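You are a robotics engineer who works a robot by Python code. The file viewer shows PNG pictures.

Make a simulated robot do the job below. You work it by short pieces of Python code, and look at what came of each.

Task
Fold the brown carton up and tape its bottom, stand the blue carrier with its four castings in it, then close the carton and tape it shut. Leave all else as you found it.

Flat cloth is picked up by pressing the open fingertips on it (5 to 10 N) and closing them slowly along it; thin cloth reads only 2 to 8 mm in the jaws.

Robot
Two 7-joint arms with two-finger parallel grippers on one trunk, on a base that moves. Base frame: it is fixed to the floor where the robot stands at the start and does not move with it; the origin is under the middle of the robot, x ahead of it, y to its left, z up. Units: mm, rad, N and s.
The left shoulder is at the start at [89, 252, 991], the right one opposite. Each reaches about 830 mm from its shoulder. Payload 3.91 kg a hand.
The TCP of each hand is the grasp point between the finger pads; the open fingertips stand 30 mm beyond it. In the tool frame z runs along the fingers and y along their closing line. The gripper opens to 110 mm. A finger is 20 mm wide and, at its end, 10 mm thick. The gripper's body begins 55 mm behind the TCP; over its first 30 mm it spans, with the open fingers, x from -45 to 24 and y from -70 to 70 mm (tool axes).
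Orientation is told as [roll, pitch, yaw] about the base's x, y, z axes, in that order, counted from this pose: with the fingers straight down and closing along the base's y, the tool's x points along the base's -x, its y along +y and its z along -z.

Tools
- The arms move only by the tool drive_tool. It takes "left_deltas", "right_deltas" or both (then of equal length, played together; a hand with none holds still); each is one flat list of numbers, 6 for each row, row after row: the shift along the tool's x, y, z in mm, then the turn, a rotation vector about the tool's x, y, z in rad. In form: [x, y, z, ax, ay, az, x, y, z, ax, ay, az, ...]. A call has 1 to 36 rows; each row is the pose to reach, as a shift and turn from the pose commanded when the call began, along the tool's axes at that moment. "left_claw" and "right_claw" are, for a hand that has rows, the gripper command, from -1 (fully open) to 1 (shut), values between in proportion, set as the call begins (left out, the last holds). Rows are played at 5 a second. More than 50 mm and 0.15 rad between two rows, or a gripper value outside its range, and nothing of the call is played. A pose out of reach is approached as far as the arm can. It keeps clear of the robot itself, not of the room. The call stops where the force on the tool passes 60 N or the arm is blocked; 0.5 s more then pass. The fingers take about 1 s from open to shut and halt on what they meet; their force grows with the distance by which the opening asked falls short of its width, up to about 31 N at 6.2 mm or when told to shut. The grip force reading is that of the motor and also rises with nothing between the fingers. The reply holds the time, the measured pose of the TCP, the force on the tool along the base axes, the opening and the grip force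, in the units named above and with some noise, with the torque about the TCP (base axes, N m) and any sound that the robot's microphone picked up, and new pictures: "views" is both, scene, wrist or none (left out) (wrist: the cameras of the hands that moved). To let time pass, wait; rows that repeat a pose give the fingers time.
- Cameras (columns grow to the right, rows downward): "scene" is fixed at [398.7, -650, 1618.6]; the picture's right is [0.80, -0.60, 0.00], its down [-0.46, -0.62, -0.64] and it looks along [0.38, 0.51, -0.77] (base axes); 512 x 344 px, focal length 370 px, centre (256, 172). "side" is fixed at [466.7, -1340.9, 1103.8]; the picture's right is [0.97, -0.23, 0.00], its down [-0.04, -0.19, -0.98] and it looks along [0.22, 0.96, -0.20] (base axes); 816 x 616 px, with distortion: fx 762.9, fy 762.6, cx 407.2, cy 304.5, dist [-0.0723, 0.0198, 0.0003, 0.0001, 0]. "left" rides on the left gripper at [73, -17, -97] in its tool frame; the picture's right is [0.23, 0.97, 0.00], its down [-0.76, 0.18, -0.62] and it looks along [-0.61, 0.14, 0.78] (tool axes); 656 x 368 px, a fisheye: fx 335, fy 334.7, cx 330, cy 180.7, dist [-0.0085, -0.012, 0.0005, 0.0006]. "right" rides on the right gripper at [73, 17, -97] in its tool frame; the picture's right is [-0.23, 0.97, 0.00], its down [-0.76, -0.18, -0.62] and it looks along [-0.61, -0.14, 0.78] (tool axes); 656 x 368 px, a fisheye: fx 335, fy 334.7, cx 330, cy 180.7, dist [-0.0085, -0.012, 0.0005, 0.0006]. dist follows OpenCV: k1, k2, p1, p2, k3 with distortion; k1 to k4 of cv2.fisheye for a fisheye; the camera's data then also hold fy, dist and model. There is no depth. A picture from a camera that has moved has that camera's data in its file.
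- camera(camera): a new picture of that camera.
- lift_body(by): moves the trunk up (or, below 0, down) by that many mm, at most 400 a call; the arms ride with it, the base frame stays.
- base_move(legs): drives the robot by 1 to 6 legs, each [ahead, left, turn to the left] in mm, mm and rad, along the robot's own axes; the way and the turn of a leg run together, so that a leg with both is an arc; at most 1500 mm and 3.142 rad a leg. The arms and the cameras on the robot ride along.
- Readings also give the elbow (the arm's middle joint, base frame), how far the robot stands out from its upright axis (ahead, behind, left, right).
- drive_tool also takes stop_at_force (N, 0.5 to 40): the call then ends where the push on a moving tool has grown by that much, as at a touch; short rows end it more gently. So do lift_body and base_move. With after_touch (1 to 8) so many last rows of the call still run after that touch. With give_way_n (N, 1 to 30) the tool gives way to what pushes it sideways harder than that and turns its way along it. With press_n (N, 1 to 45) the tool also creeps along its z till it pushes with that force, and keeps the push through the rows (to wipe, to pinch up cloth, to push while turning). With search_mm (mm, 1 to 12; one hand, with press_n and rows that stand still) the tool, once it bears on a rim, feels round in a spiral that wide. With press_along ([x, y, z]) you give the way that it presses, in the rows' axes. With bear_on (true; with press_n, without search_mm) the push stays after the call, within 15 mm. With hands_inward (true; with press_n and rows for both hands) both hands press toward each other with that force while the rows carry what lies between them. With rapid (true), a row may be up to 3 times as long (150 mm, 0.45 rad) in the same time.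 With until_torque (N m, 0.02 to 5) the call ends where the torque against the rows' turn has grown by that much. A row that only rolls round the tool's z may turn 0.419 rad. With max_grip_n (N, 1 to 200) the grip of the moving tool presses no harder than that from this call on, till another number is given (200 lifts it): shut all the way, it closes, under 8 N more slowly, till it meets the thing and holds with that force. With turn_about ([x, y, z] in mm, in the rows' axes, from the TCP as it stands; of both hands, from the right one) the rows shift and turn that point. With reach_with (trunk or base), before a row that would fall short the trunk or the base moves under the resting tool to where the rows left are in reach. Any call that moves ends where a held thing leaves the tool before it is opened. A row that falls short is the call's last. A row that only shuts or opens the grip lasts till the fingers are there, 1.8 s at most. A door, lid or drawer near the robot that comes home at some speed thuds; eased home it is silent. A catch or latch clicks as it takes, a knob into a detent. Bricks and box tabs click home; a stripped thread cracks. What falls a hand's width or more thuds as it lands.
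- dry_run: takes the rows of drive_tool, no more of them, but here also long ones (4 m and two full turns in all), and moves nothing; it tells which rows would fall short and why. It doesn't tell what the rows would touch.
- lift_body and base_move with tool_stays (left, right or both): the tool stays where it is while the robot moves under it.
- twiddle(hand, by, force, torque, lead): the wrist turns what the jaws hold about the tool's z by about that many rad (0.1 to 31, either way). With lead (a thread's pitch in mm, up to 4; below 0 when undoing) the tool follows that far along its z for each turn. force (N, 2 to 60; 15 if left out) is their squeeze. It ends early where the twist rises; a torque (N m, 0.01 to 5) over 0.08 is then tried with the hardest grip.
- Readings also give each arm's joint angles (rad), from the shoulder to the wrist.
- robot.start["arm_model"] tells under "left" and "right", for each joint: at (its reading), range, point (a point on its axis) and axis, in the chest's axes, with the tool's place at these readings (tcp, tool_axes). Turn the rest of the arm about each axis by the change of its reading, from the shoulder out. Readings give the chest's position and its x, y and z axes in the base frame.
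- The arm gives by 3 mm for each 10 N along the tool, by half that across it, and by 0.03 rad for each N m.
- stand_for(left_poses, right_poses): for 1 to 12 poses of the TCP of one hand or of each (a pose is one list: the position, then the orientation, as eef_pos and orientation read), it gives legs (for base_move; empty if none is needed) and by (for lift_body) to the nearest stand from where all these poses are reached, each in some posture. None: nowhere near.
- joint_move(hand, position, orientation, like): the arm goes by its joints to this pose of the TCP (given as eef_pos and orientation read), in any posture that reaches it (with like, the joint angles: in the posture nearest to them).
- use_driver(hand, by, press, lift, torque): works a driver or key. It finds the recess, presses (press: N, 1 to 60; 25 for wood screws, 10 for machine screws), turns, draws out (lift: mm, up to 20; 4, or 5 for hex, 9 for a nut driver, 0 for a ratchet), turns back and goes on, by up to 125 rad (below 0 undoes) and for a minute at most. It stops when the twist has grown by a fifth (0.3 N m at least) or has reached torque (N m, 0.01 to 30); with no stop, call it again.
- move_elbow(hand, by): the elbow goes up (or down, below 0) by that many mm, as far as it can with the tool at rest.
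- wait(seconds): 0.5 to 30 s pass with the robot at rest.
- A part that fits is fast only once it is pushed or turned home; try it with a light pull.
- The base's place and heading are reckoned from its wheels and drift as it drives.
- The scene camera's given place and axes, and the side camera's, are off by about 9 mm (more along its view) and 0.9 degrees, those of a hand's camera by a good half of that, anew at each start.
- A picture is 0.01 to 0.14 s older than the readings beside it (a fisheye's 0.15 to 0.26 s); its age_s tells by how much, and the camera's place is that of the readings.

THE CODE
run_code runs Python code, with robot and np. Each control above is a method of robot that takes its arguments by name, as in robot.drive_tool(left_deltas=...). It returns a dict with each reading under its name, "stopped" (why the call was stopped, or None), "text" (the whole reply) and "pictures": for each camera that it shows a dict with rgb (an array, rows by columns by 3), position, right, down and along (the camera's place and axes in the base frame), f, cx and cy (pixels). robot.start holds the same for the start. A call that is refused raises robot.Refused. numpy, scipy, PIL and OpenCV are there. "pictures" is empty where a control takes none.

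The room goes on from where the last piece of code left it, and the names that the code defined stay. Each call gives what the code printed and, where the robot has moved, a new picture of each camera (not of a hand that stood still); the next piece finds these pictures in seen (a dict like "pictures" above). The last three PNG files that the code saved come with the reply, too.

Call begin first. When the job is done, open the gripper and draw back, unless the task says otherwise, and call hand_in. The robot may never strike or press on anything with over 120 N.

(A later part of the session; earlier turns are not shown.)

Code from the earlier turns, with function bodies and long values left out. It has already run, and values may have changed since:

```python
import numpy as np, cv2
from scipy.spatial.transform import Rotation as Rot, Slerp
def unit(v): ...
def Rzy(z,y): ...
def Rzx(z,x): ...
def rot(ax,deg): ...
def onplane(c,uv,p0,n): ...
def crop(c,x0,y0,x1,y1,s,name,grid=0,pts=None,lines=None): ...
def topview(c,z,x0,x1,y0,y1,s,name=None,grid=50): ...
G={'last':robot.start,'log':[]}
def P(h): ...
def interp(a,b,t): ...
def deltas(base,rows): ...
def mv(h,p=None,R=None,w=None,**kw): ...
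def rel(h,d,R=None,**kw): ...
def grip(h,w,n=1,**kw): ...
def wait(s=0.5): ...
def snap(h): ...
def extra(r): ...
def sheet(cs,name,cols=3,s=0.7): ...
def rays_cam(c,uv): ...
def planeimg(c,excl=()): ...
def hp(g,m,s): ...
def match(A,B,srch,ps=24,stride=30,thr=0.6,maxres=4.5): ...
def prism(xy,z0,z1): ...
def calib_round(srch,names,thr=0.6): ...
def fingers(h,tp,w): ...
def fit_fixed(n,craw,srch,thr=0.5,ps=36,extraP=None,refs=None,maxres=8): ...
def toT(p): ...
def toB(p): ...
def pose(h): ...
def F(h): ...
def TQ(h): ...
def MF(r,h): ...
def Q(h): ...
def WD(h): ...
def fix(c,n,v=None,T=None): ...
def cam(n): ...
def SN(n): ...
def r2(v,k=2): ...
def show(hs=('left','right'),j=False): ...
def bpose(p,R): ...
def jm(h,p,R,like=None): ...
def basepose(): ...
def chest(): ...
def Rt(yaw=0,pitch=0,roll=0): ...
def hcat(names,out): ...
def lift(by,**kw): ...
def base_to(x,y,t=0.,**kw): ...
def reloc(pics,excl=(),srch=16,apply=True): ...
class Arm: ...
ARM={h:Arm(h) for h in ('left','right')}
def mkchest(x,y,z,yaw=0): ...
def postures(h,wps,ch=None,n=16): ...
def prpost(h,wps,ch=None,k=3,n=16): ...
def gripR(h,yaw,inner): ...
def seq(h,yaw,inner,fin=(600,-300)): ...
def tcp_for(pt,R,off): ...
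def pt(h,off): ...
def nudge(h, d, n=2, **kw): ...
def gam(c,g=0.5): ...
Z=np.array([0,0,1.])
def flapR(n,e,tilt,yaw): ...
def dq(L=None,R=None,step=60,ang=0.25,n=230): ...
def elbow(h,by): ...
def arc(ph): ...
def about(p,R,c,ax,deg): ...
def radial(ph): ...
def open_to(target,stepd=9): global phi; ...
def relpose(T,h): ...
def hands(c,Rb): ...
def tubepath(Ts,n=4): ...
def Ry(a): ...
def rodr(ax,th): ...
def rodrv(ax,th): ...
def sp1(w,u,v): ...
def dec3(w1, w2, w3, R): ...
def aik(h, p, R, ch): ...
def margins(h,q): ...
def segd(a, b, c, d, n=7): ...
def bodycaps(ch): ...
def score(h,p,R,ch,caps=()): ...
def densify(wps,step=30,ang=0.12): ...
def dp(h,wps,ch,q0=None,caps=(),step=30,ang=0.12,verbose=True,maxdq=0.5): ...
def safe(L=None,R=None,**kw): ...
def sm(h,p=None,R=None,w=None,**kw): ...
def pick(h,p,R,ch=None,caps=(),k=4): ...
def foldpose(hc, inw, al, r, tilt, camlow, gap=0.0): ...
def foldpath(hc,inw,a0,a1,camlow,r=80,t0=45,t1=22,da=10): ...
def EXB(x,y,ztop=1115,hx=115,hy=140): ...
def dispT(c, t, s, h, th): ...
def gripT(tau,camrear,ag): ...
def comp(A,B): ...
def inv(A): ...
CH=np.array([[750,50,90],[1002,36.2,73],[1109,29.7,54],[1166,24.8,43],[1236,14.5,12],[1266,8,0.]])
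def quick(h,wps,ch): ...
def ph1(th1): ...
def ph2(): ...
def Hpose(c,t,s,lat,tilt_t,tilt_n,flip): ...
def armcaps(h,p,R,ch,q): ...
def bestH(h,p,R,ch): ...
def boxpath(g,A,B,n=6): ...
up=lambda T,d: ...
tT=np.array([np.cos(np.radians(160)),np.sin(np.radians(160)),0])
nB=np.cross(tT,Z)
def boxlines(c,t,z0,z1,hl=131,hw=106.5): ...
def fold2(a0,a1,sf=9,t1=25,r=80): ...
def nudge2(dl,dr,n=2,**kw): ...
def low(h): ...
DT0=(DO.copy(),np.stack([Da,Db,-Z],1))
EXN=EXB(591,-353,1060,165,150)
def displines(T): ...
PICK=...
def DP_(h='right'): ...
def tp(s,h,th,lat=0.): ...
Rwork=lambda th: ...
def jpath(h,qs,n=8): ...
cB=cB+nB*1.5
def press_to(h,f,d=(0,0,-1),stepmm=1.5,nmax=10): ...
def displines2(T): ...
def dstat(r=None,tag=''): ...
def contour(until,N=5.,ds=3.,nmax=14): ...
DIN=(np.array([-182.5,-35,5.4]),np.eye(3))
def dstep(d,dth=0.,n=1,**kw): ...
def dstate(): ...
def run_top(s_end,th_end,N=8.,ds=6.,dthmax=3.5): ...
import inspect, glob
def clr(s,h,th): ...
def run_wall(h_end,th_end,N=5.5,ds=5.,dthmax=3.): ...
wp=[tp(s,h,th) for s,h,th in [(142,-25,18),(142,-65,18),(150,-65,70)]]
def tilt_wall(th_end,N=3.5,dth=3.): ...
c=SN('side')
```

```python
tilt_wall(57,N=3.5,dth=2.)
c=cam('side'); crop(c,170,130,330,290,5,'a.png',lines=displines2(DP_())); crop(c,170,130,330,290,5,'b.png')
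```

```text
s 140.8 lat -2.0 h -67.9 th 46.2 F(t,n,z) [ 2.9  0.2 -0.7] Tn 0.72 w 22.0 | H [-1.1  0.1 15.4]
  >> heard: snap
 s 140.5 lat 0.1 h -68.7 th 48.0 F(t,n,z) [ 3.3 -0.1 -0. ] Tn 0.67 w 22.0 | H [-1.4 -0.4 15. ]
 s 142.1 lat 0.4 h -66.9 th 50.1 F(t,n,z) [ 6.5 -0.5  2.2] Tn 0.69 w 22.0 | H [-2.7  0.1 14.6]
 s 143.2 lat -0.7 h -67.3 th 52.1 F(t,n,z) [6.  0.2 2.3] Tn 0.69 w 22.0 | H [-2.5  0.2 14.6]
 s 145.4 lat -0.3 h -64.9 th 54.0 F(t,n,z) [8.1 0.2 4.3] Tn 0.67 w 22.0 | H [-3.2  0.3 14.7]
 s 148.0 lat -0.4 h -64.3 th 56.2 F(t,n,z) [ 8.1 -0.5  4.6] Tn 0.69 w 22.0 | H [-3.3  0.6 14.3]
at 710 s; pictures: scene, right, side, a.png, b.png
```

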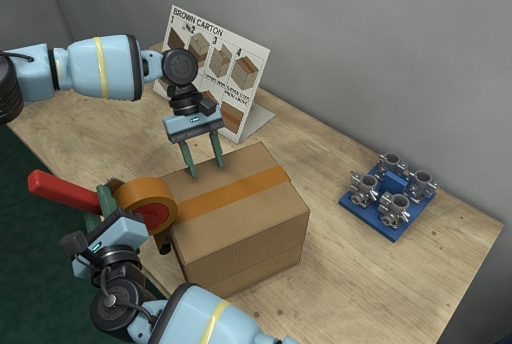

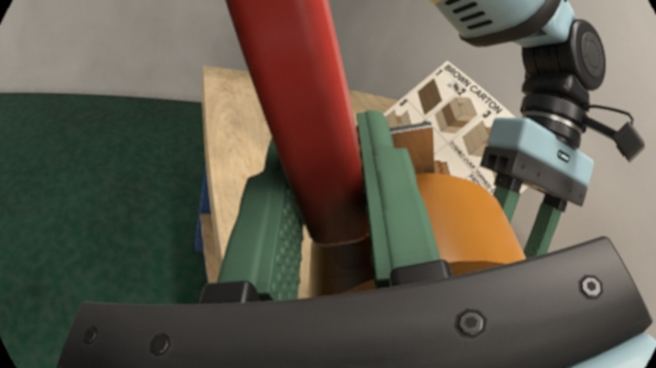

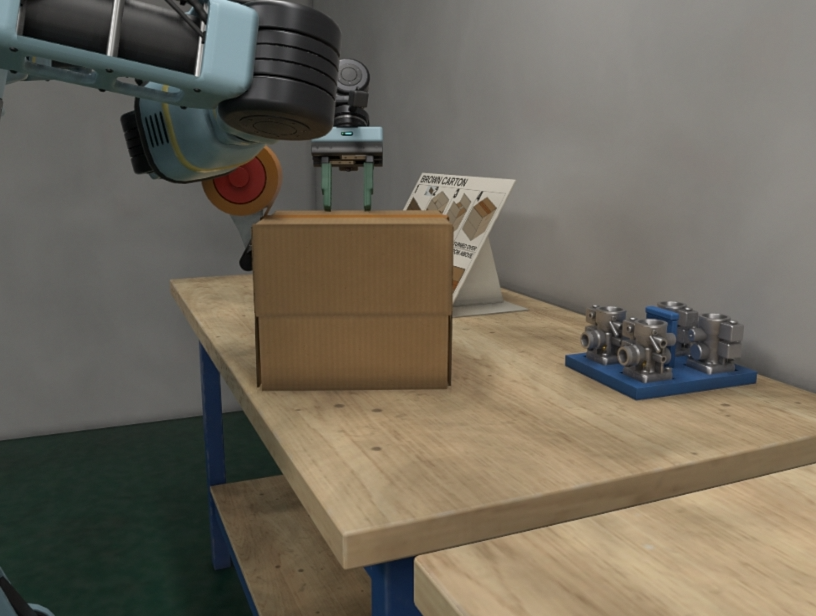

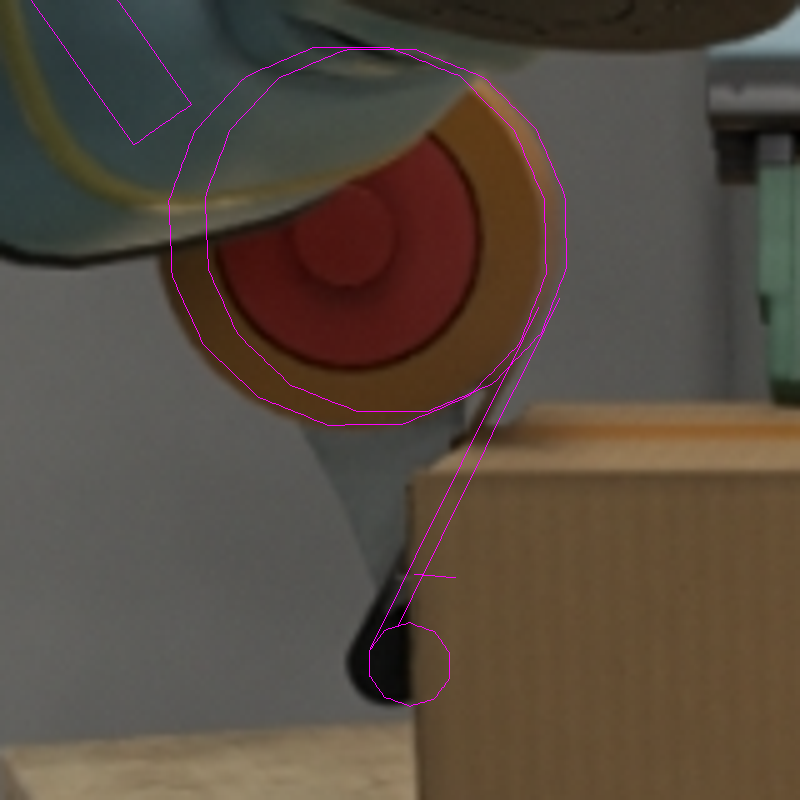

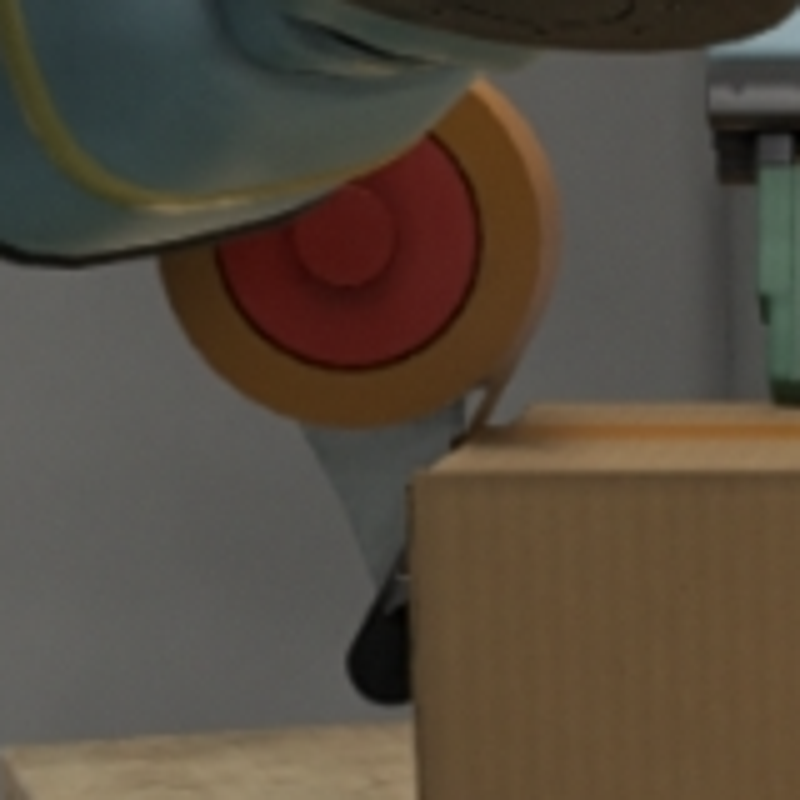

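```python
dstep(tT*5,-3,2); dstat()
dstep(tT*10,-5,3); dstat()
dstep(tT*20,-5,4); dstat()
c=cam('side'); crop(c,150,130,310,290,5,'b.png')
c=cam('scene'); crop(c,90,150,250,310,5,'a.png')
```

```text
s 146.2 lat 0.3 h -66.3 th 52.2 F(t,n,z) [-0.2  0.1  0.4] Tn 0.23 w 22.0 | H [-0.4  0.2 15.2]
 s 154.7 lat -1.0 h -63.7 th 46.4 F(t,n,z) [ 0.1 -0.1 -0.1] Tn 0.25 w 22.0 | H [-0.6  0.1 15.2]
 s 172.9 lat 0.9 h -64.1 th 41.1 F(t,n,z) [-0.3  0.1 -0.1] Tn 0.25 w 22.0 | H [-0.7  0.2 15.1]
at 715 s; pictures: scene, right, side, b.png, a.png
```

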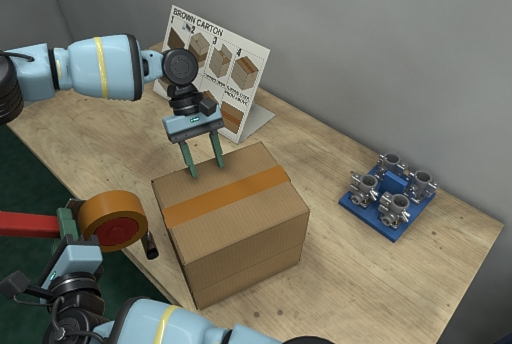

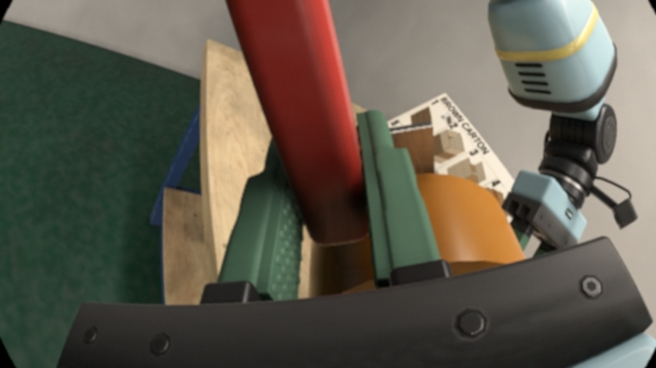

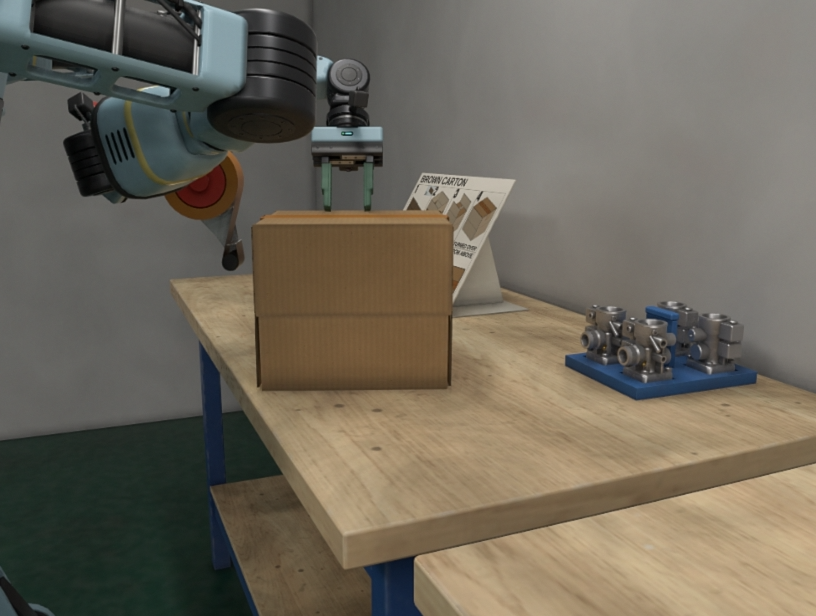

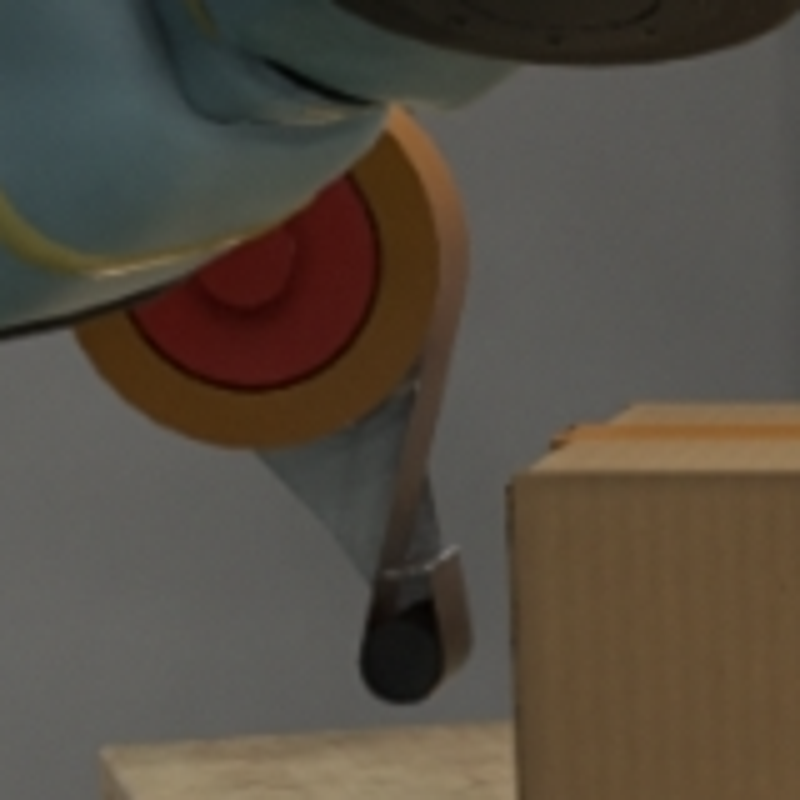

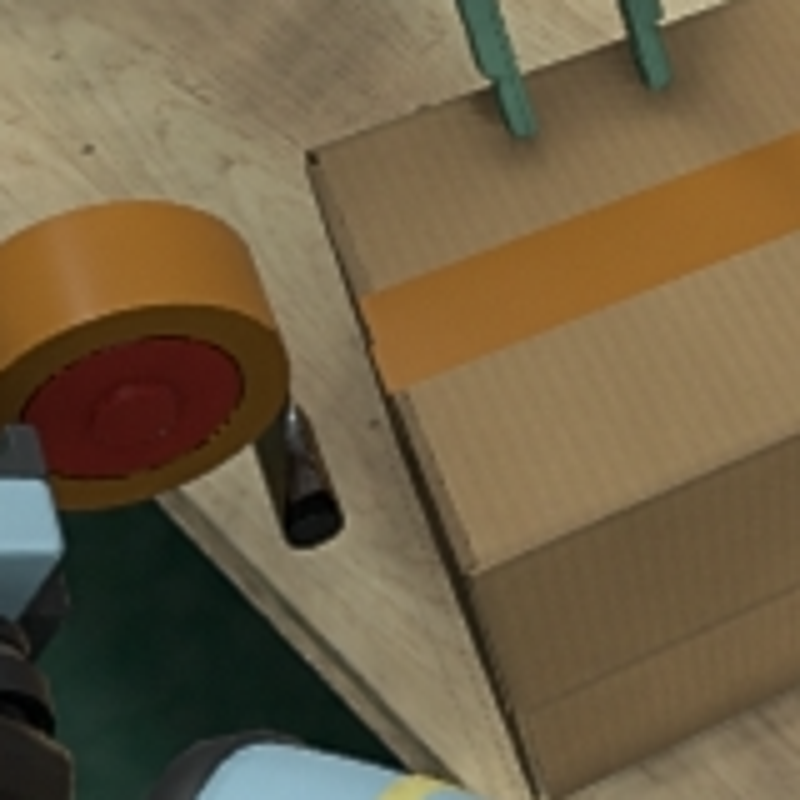

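```python
r=sm('right',[tp(185,-40,60,-20),tp(170,40,85,-100),tp(80,80,90,-200)],step=20,j=True)
rel('left',Z*40,step=8)
# look pose for the left camera
CL=np.array([73,-17,-97.]); AL=unit([-0.61,0.14,0.78])
def lookposes(h,campos,target,k=3,ch=None,offs=(0,)):
    cl=CL*(1,1 if h=='left' else -1,1); al=AL*(1,1 if h=='left' else -1,1)
    d=unit(np.array(target,float)-campos); out=[]
    R0=Rot.align_vectors([d],[al])[0].as_matrix()
    for a in range(0,360,15):
        R=rot(d,a)@R0; p=np.array(campos,float)-R@cl
        v,path=dp(h,[pose(h),(p,R)],ch or chest(),q0=Q(h),verbose=False,step=60,ang=0.25)
        out.append((v,a,p,R))
    out.sort(key=lambda t:-t[0])
    for v,a,p,R in out[:k]: print('%.2f'%v,a,p.round(0),'z',R[:,2].round(2),'x',R[:,0].round(2))
    return out
o=lookposes('left',cB+tT*260+nB*60+Z*110,cB+tT*128+Z*(-20),k=10)
```

```text
R p [ 478.6 -529.6 1272. ] z [0.34, 0.94, 0.0] y [0.94, -0.34, 0.0] F [ 0.1  0.1 -3.7] T [-0.02, 0.13, -0.01] w 22.0 g 30.9 q [1.97, 0.88, -1.6, 2.19, 0.22, -0.09, -1.68] el [ 305.5 -995.6 1263.1]
L p [ 612.3 -263.4 1072.8] z [-0.17, -0.47, -0.87] y [-0.94, 0.34, -0.0] F [-0.3  0.5 -0.1] T [-0.02, -0.01, 0.03] w 50.1 g 0.0
  !! left off by 6.1 mm 0.008 rad
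0.54 150 [ 431. -271. 1036.] z [-0.1 -0.8 -0.6] x [-1.   0.   0.1]
0.53 135 [ 431. -271. 1037.] z [-0.  -0.9 -0.5] x [-1.  -0.1  0.2]
0.52 165 [ 431. -270. 1036.] z [-0.1 -0.7 -0.8] x [-1.   0.2 -0. ]
0.51 120 [ 432. -271. 1037.] z [ 0.1 -0.9 -0.4] x [-0.9 -0.2  0.4]
0.48 180 [ 431. -270. 1035.] z [-0.1 -0.5 -0.8] x [-0.9  0.4 -0.1]
0.47 105 [ 432. -272. 1037.] z [ 0.2 -0.9 -0.3] x [-0.8 -0.3  0.6]
0.43 195 [ 431. -269. 1035.] z [-0.1 -0.4 -0.9] x [-0.8  0.5 -0.2]
0.42 90 [ 432. -272. 1038.] z [ 0.3 -0.9 -0.2] x [-0.6 -0.4  0.7]
0.37 210 [ 432. -269. 1035.] z [ 0.  -0.2 -1. ] x [-0.7  0.7 -0.2]
0.35 75 [ 433. -271. 1038.] z [ 0.5 -0.9 -0.1] x [-0.5 -0.3  0.8]
at 721 s; pictures: scene, right, left, side
```

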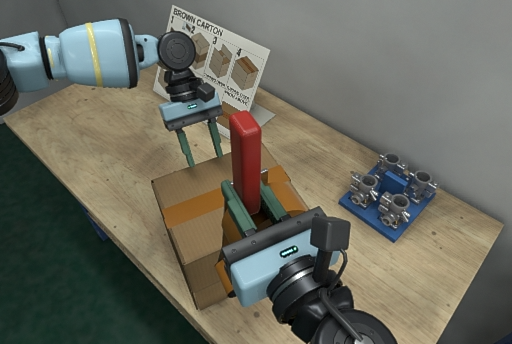

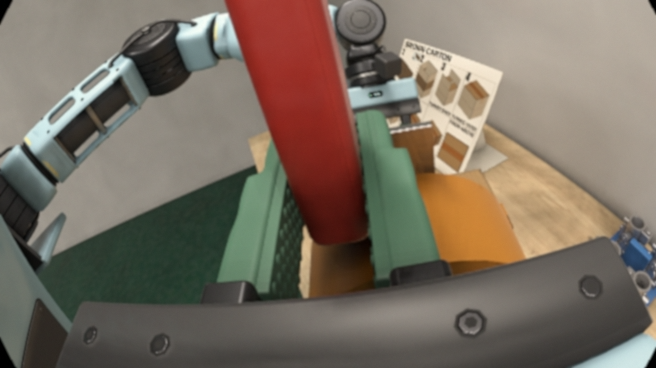

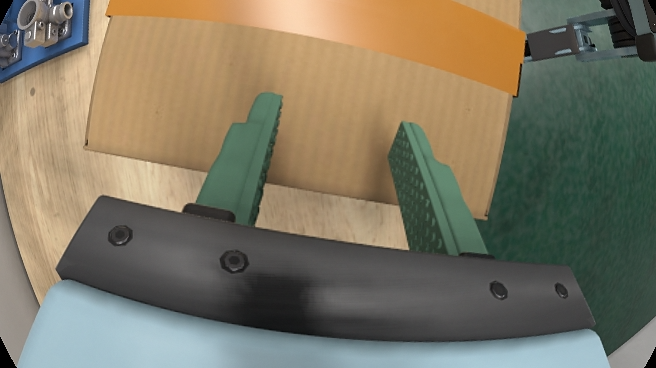

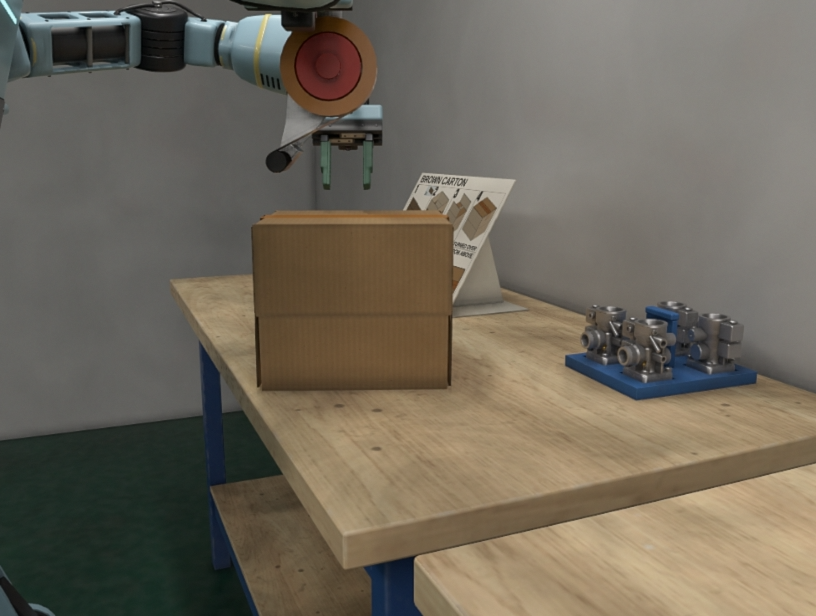

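```python
T=[x for x in o if x[1]==180][0]; T=(T[2]+tT*25,T[3])
r=sm('left',[(P('left')+Z*30,None),(T[0]+Z*70,T[1]),T],step=25,j=True); wait(0.5)
c=cam('left'); crop(c,150,20,510,260,3,'a.png')
```

```text
L p [ 406.7 -260.9 1034.2] z [-0.11, -0.52, -0.85] y [0.36, 0.77, -0.52] F [0.2 0.1 0.4] T [-0.01, -0.01, 0.0] w 50.1 g 0.1 q [1.98, 1.24, -1.88, 2.11, 2.03, -1.09, 0.32] el [ 211.7   49.9 1241.5]
at 726 s; pictures: scene, right, left, side, a.png
```

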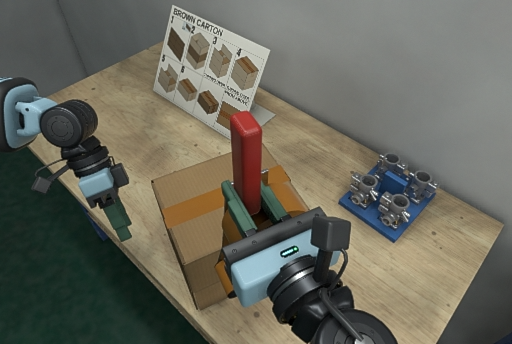

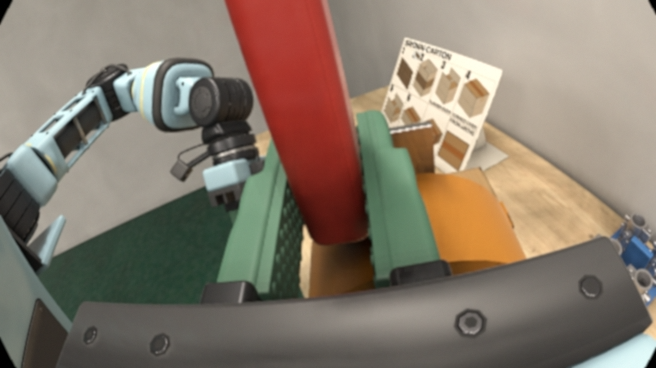

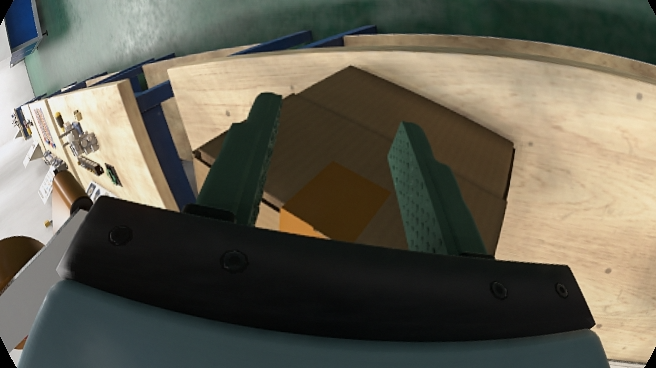

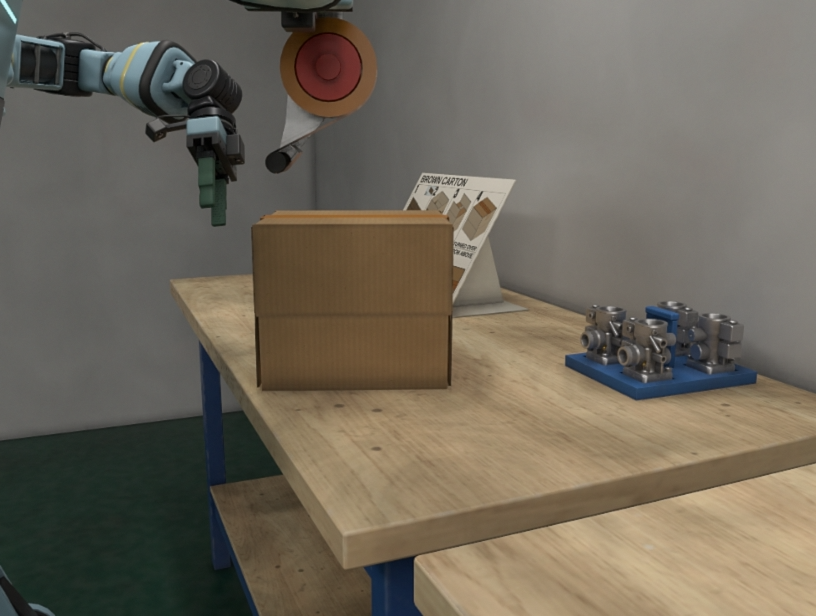

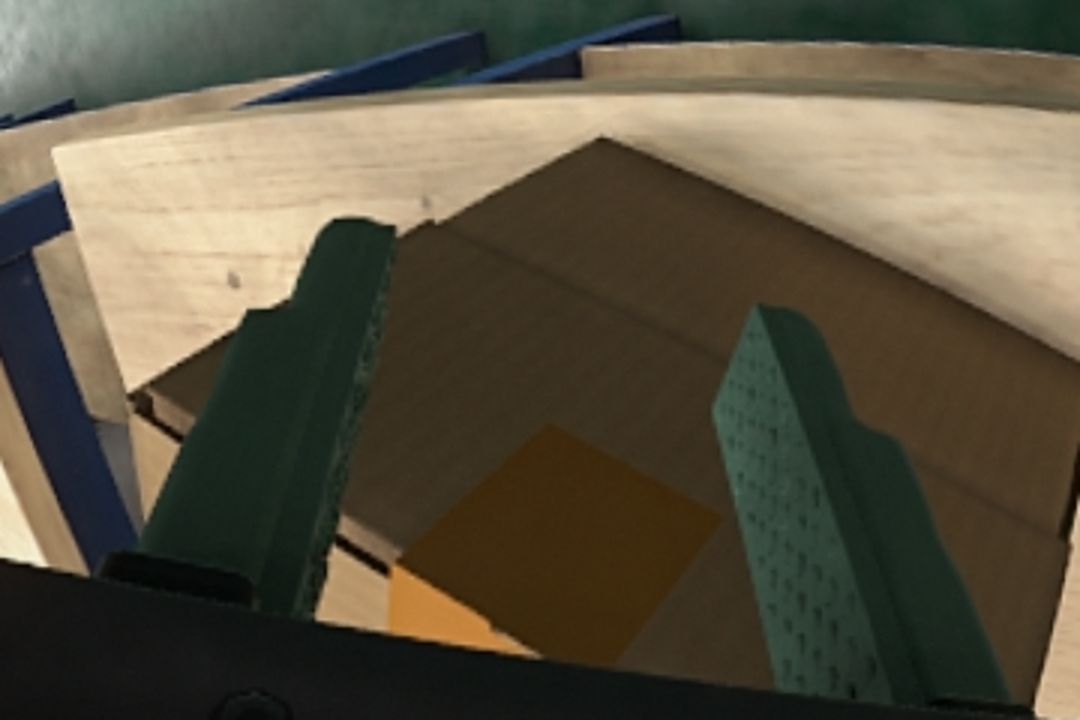

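```python
def cr(u,v,x0=150,y0=20,s=3): return (x0+u/s,y0+v/s)
for nm,uv in (('tab a',cr(548,424)),('tab b',cr(720,519)),('tab top',cr(397,563)),('hinge',cr(432,221)),('foot',cr(602,137))):
    p=onplane(c,uv,cB+tT*128.5,tT); q=p-cB; print(nm,'lat %.1f h %.1f'%(q@nB,q[2]))
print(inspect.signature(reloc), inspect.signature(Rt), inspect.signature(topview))
print(EXN[0].round(0)[:8:2], len(EXN))
```

```text
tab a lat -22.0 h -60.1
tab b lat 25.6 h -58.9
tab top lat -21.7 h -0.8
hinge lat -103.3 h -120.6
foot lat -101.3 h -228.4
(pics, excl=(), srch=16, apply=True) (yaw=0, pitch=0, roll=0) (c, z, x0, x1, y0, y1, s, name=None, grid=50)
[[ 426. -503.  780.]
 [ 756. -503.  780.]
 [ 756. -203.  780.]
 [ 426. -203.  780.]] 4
at 726 s; pictures: none, as the robot has not moved
```

```python
print(CH); print(G['last']['trunk travel left (down, up)'], chest()[0])
A=ARM['right']; print('S-W max',A.tab[0][-1],'W-TCP',np.linalg.norm(A.tcp-A.pt[5]),'S',A.pt[1], 'lim',r2(A.lim.ravel()))
for h in ('right','left'):
  for z in (1000,1060,1120,1180):
    for yaw in (0,25):
        sg=1 if h=='right' else -1
        S=mkchest(0,0,z,yaw*sg); Sh=S[0]+S[1]@ARM[h].pt[1]
        ch=mkchest(225,-550-Sh[1],z,yaw*sg); Sh=ch[0]+ch[1]@ARM[h].pt[1]
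        print(h,z,yaw,'shoulder',Sh.round(0),'dist to wrist over handle %.0f'%np.linalg.norm(Sh-np.array([993,-550,862+np.linalg.norm(A.tcp-A.pt[5])])))
R=Rzy([0,0,-1],[1,0,0])
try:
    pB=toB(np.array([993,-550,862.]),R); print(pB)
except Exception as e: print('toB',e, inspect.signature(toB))
```

```text
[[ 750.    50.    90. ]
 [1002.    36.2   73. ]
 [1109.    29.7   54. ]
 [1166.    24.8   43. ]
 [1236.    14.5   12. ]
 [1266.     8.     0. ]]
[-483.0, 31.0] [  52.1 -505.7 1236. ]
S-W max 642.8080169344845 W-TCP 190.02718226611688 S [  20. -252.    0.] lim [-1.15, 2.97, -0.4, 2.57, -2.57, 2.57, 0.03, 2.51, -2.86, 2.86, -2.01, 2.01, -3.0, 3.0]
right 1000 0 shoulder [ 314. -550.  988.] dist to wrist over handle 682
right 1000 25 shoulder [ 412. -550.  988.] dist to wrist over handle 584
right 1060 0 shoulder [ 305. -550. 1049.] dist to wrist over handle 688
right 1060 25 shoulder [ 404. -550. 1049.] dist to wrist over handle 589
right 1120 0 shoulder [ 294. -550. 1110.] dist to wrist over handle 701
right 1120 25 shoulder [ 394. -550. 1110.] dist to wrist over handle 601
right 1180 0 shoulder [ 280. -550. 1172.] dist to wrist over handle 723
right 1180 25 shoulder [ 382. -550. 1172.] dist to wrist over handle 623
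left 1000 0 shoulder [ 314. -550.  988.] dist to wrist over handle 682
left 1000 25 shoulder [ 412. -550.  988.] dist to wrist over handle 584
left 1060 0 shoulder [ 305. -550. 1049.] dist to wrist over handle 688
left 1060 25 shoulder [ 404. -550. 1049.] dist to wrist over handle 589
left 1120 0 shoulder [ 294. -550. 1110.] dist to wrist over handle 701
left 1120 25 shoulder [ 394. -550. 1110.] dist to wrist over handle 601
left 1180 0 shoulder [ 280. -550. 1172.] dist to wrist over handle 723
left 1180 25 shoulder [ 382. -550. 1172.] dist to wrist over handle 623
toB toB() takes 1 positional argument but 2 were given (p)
at 726 s; pictures: none, as the robot has not moved
```

```python
print(PICK, DT0, r2(Q('right')), basepose())
ch=mkchest(40,-505,1236); ch2=mkchest(40,-505,1150)
cur=pose('right')
for ang in range(0,360,30):
    Rd=rot(Z,ang)@PICK[1]; a_dir=(Rd@DIN[1])[:,0]
    best=[]
    for dy in (150,250,350):
        p=np.array([40+500,-505-dy,813.7])
        v,path=dp('right',[cur,(p+Z*330,Rd),(p+Z*86,Rd)],ch,q0=Q('right'),verbose=False)
        best.append((round(float(v),2),dy,None if path is None else r2(path[-1][0])))
    print(ang,a_dir.round(2),max(best,key=lambda t:t[0]))
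```

```text
(array([639.8,  62. , 813.7]), array([[ 0.2, -1. , -0. ],
       [-1. , -0.2,  0. ],
       [-0. , -0. , -1. ]])) (array([639.8, 246.9, 808.5]), array([[ 0.2, -1. , -0. ],
       [-1. , -0.2, -0. ],
       [ 0. ,  0. , -1. ]])) [1.97, 0.88, -1.61, 2.18, 0.23, -0.09, -1.68] (np.float64(41.85453788006566), np.float64(-505.86502878057826), np.float64(-0.004929330558142847))
0 [ 0.2 -1.  -0. ] (0.16, 150, [1.76, 0.5, -1.91, 1.55, 1.52, -1.2, -0.68])
30 [ 0.7 -0.8 -0. ] (0.22, 150, [1.76, 0.5, -1.91, 1.55, 1.52, -1.2, -1.2])
60 [ 0.9 -0.3 -0. ] (0.27, 150, [1.76, 0.5, -1.91, 1.55, 1.52, -1.2, -1.73])
90 [ 1.   0.2 -0. ] (0.31, 150, [1.76, 0.5, -1.91, 1.55, 1.52, -1.2, -2.25])
120 [ 0.8  0.7 -0. ] (0.02, 150, [1.76, 0.5, -1.91, 1.55, -1.62, 1.2, 0.37])
150 [ 0.3  0.9 -0. ] (0.24, 150, [1.76, 0.5, -1.91, 1.55, -1.62, 1.2, -0.16])
180 [-0.2  1.  -0. ] (0.33, 150, [1.76, 0.5, -1.91, 1.55, -1.62, 1.2, -0.68])
210 [-0.7  0.8 -0. ] (0.33, 250, [1.76, 0.73, -1.9, 1.6, -1.64, 1.2, -1.38])
240 [-0.9  0.3 -0. ] (0.33, 150, [1.76, 0.5, -1.91, 1.55, -1.62, 1.2, -1.73])
270 [-1.  -0.2 -0. ] (0.33, 150, [1.76, 0.5, -1.91, 1.55, -1.62, 1.2, -2.25])
300 [-0.8 -0.7 -0. ] (0.22, 150, [1.76, 0.5, -1.91, 1.55, -1.62, 1.2, -2.77])
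330 [-0.3 -0.9 -0. ] (0.11, 150, [1.76, 0.5, -1.91, 1.55, 1.52, -1.2, -0.16])
at 726 s; pictures: none, as the robot has not moved
```

```python
Rl=Rzx([0.25,-0.1,-0.96],[-1,0,0])
r=sm('left',[(P('left')+Z*60+tT*10,None),(np.array([430,-220,1150.]),Rl)],step=30,j=True)
r=sm('right',[(np.array([500,-600,1290.]),None)],step=25,j=True)
base_to(110,400,0)
c=cam('left'); reloc([c],EXN,srch=24)
print(basepose())
```

```text
L p [ 431.1 -221.3 1150.9] z [0.25, -0.1, -0.96] y [0.01, 0.99, -0.11] F [0.7 0.3 0.6] T [0.0, 0.02, 0.0] w 50.1 g 0.0 q [2.31, 1.21, -1.77, 2.25, 1.7, -1.45, 1.05] el [ 203.6   44.1 1295.7]
R p [ 500.5 -600.3 1291. ] z [0.34, 0.94, 0.0] y [0.94, -0.34, -0.0] F [ 0.  -1.1 -3.9] T [0.0, 0.1, 0.01] w 22.0 g 31.1 q [2.14, 1.04, -1.76, 2.11, 0.22, 0.17, -1.61] el [  259.1 -1034.3  1287.7]
base [120.709, 368.519, -0.024] out [490.0, 280.0, 623.0, 592.0]
reloc n 161 inl 1.0 shift [-1.  12.7] yaw deg 0.05 at [753.4 278. ] spread [ 46.4 173.5]
(np.float64(119.64395416919683), np.float64(380.6712061414243), np.float64(-0.02309009548082938))
at 739 s; pictures: scene, right, left, side
```

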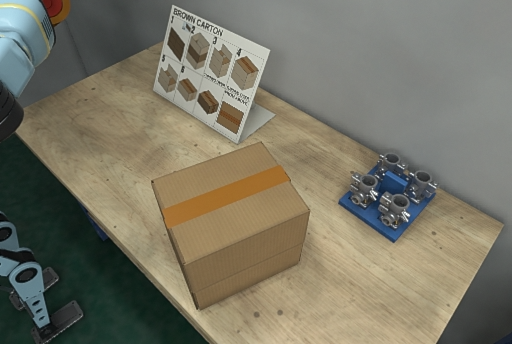

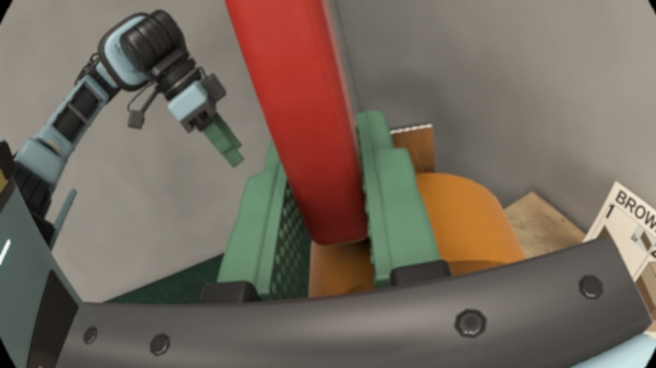

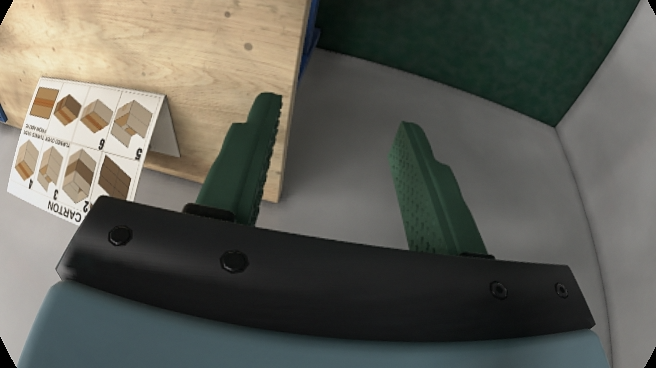

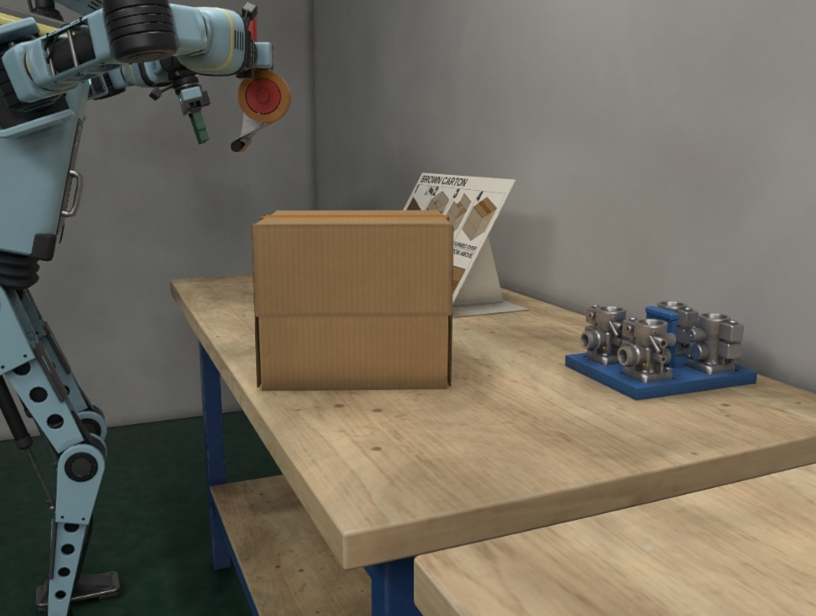

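```python
Rtmp=rot(Z,195)@PICK[1]; ptmp=np.array([620,250,813.7]); TMP=(ptmp,Rtmp)
Dt=comp(TMP,DIN); print('roller',Dt[0],'a',Dt[1][:,0],'b',Dt[1][:,1],'n',Dt[1][:,2], 'handle end',Dt[0]+Dt[1]@[293,30,0],'roll',Dt[0]+Dt[1]@[106,58,0])
cur=pose('right'); mid=interp(cur,(ptmp+Z*330,Rtmp),0.5)
v,path=dp('right',[cur,mid,(ptmp+Z*330,Rtmp),(ptmp+Z*150,Rtmp),(ptmp+Z*80,Rtmp)],chest(),q0=Q('right'),verbose=2)
print(r2(Q('right')))
print(dq(R=[(ptmp+Z*330,Rtmp),(ptmp+Z*100,Rtmp)],step=30,ang=0.1,n=600))
```

```text
roller [666.   70.  808.5] a [-0.4  0.9 -0. ] b [ 0.9  0.4 -0. ] n [ 0. -0. -1.] handle end [568.4 347.9 808.2] roll [673.4 190.6 808.4]
right margin 0.40
     [2.1, 1.04, -1.71, 2.12, 0.08, 0.16, -1.47] [ 322. -151. 1280.]
     [2.26, 0.8, -1.81, 1.77, -0.79, 0.92, -0.91] [ 368.  -98. 1333.]
     [2.3, 0.41, -1.96, 1.52, -1.12, 1.42, -1.04] [ 425.   13. 1366.]
     [1.86, 0.44, -1.86, 1.54, -1.53, 1.3, -0.94] [ 452.    4. 1235.]
     [1.74, 0.4, -1.9, 1.46, -1.61, 1.21, -0.95] [ 454.   15. 1195.]
[2.14, 1.04, -1.76, 2.11, 0.22, 0.17, -1.61]
[26 rows] every row is in reach
at 739 s; pictures: scene, side
```

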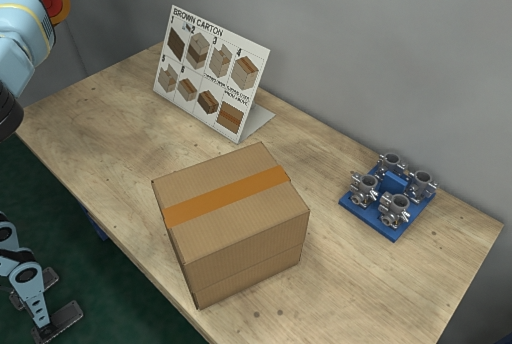

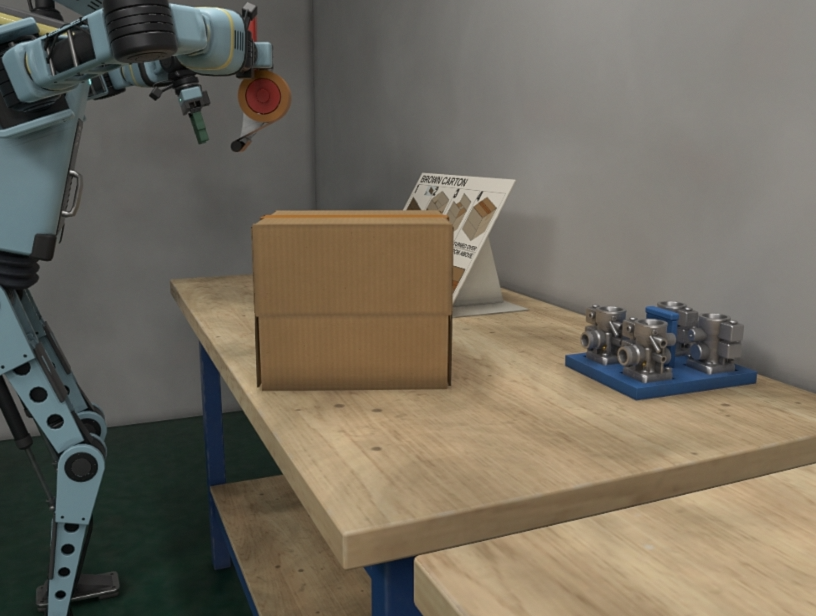

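```python
ptmp=np.array([620,300,813.7]); TMP=(ptmp,Rtmp)
r=sm('right',[(ptmp+Z*330,Rtmp),(ptmp+Z*200,Rtmp)],step=22,ang=0.07,j=True)
lift(-110); show('right',True)
```

```text
R p [ 622.4  299.4 1015.4] z [0.0, -0.0, -1.0] y [0.91, 0.42, 0.0] F [-0.5  0.7 -4.3] T [0.22, 0.19, 0.03] w 22.0 g 30.8 q [2.21, 0.2, -2.22, 1.49, -1.09, 1.08, -0.99] el [ 451.6   78.7 1337.6]
chest [ 169.3  376.7 1118.1] pitch 29.1 travel [-374.0, 140.0] out [567.0, 300.0, 629.0, 415.0]
R p [621.2 299.1 904.8] z [-0.0, -0.0, -1.0] y [0.9, 0.43, -0.0] F [-0.1  0.  -4.8] T [0.19, 0.26, 0.0] w 22.0 g 31.0 q [2.17, 0.39, -1.72, 1.67, -1.5, 1.45, -0.76] el [ 499.8   21.7 1132.6]
at 748 s; pictures: scene, right, left, side
```

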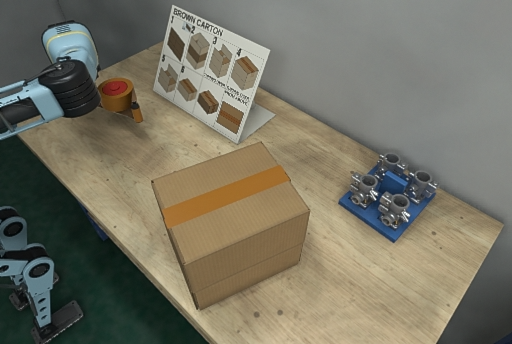

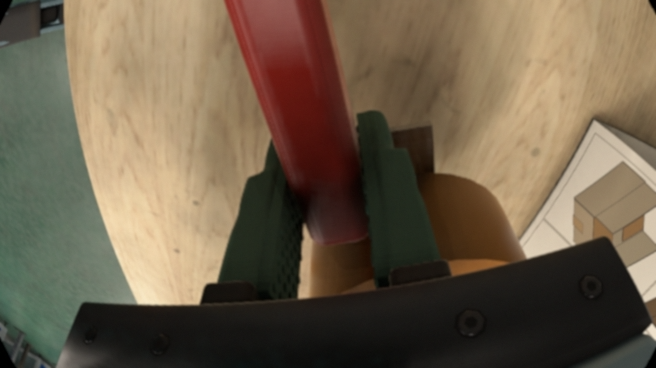

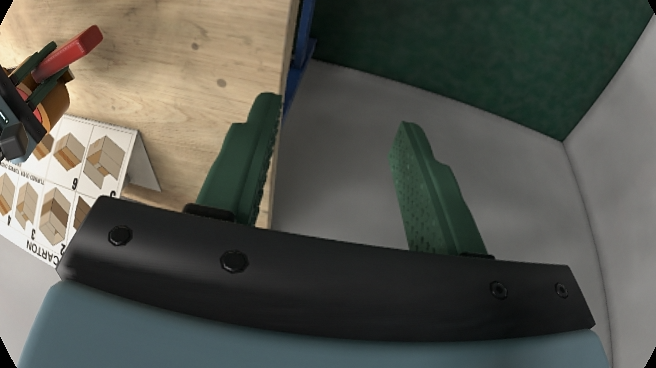

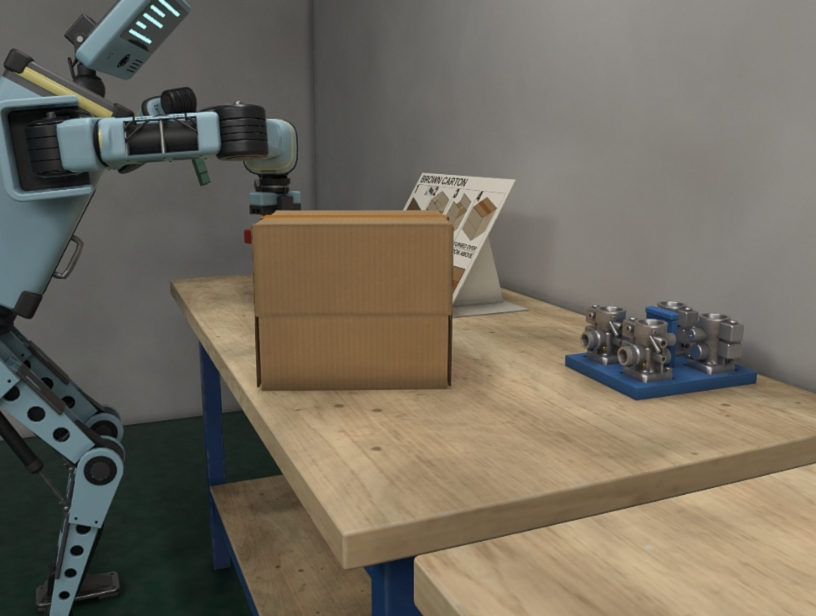

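```python
sm('right',ptmp+Z*16,Rtmp,step=15)
r=mv('right',ptmp-Z*3,Rtmp,step=1.5,stop_at_force=2.0)
for k in range(4):
    rr=wait(0.7); f=MF(rr,'right'); print(P('right'),f,TQ('right'))
    if f[2]>-0.8: break
    nudge('right',-Z*0.7,1)
```

```text
R p [620.5 300.  829.9] z [0.01, 0.0, -1.0] y [0.9, 0.43, 0.01] F [-0.7 -0.8 -4.2] T [0.22, 0.2, 0.0] w 22.0 g 30.9
  >> stopped in row 12 (right hand): the force on the tool changed by as much as was asked; the commanded pose now lies on the row's line, as far along as the tool got
R p [620.7 300.2 814.6] z [-0.0, -0.0, -1.0] y [0.9, 0.43, -0.0] F [-1.3  0.2 -2.4] T [0.23, 0.19, 0.01] w 22.0 g 31.4
[619.5 300.9 815.1] [-0.4  0.  -2.7] [ 0.2  0.1 -0. ]
[619.5 300.9 815.1] [ 0.1 -0.1 -2.8] [0.2 0.1 0. ]
[620.6 301.5 814.3] [-0.1 -0.9 -0.4] [0.2 0.1 0. ]
at 756 s; pictures: scene, right, side
```

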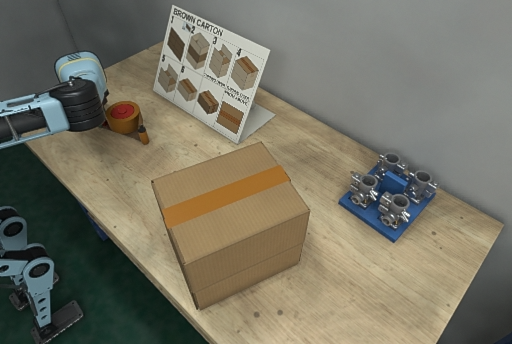

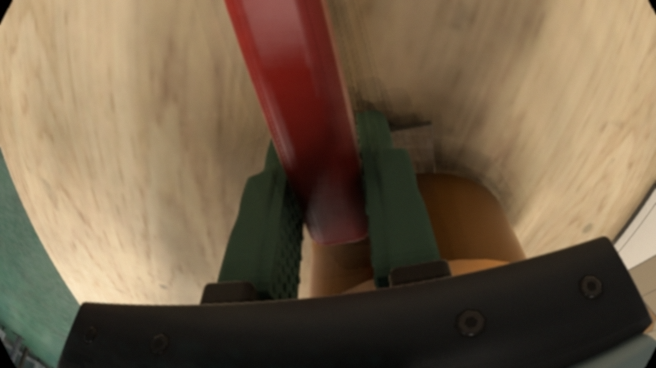

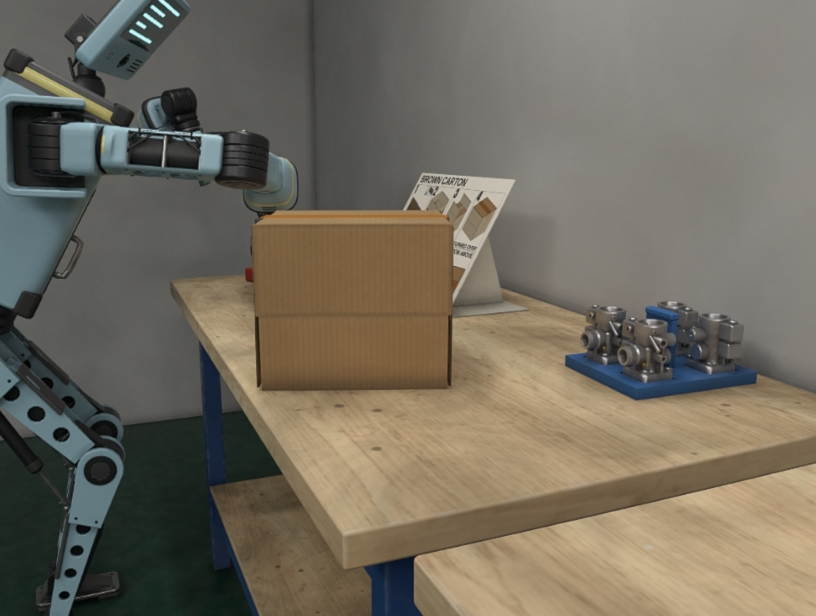

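```python
TMP=pose('right'); QTMP=Q('right').copy(); BTMP=basepose(); CTMP=chest()[0][2]
grip('right',30,3); grip('right',44,3); wait(0.5)
REF_TMP=cam('right')
rel('right',Z*60,step=12); wait(0.5); REF_TMP2=cam('right'); TMP2=pose('right')
rel('right',Z*150,step=30,j=True)
```

```text
R p [620.4 301.6 814.3] z [0.0, -0.0, -1.0] y [0.9, 0.43, -0.0] F [ 0.1 -0.4  0.2] T [0.03, 0.05, -0.03] w 29.8 g 0.0
R p [620.4 301.6 814.3] z [0.0, -0.0, -1.0] y [0.9, 0.43, -0.0] F [0.2 0.3 1.2] T [0.0, 0.03, 0.01] w 44.0 g 0.0
R p [620.5 299.7 873.2] z [0.0, -0.0, -1.0] y [0.9, 0.43, -0.0] F [-0.3  0.1 -0.6] T [0.01, -0.01, 0.01] w 44.0 g 0.0
R p [ 618.2  297.9 1024.5] z [0.0, -0.0, -1.0] y [0.9, 0.43, -0.0] F [-0.3  0.5 -0.1] T [-0.02, 0.0, -0.01] w 44.0 g 0.0 q [2.31, 0.39, -1.58, 1.63, -1.35, 1.64, -0.78] el [ 490.7   21.7 1186.1]
at 762 s; pictures: scene, right, side
```

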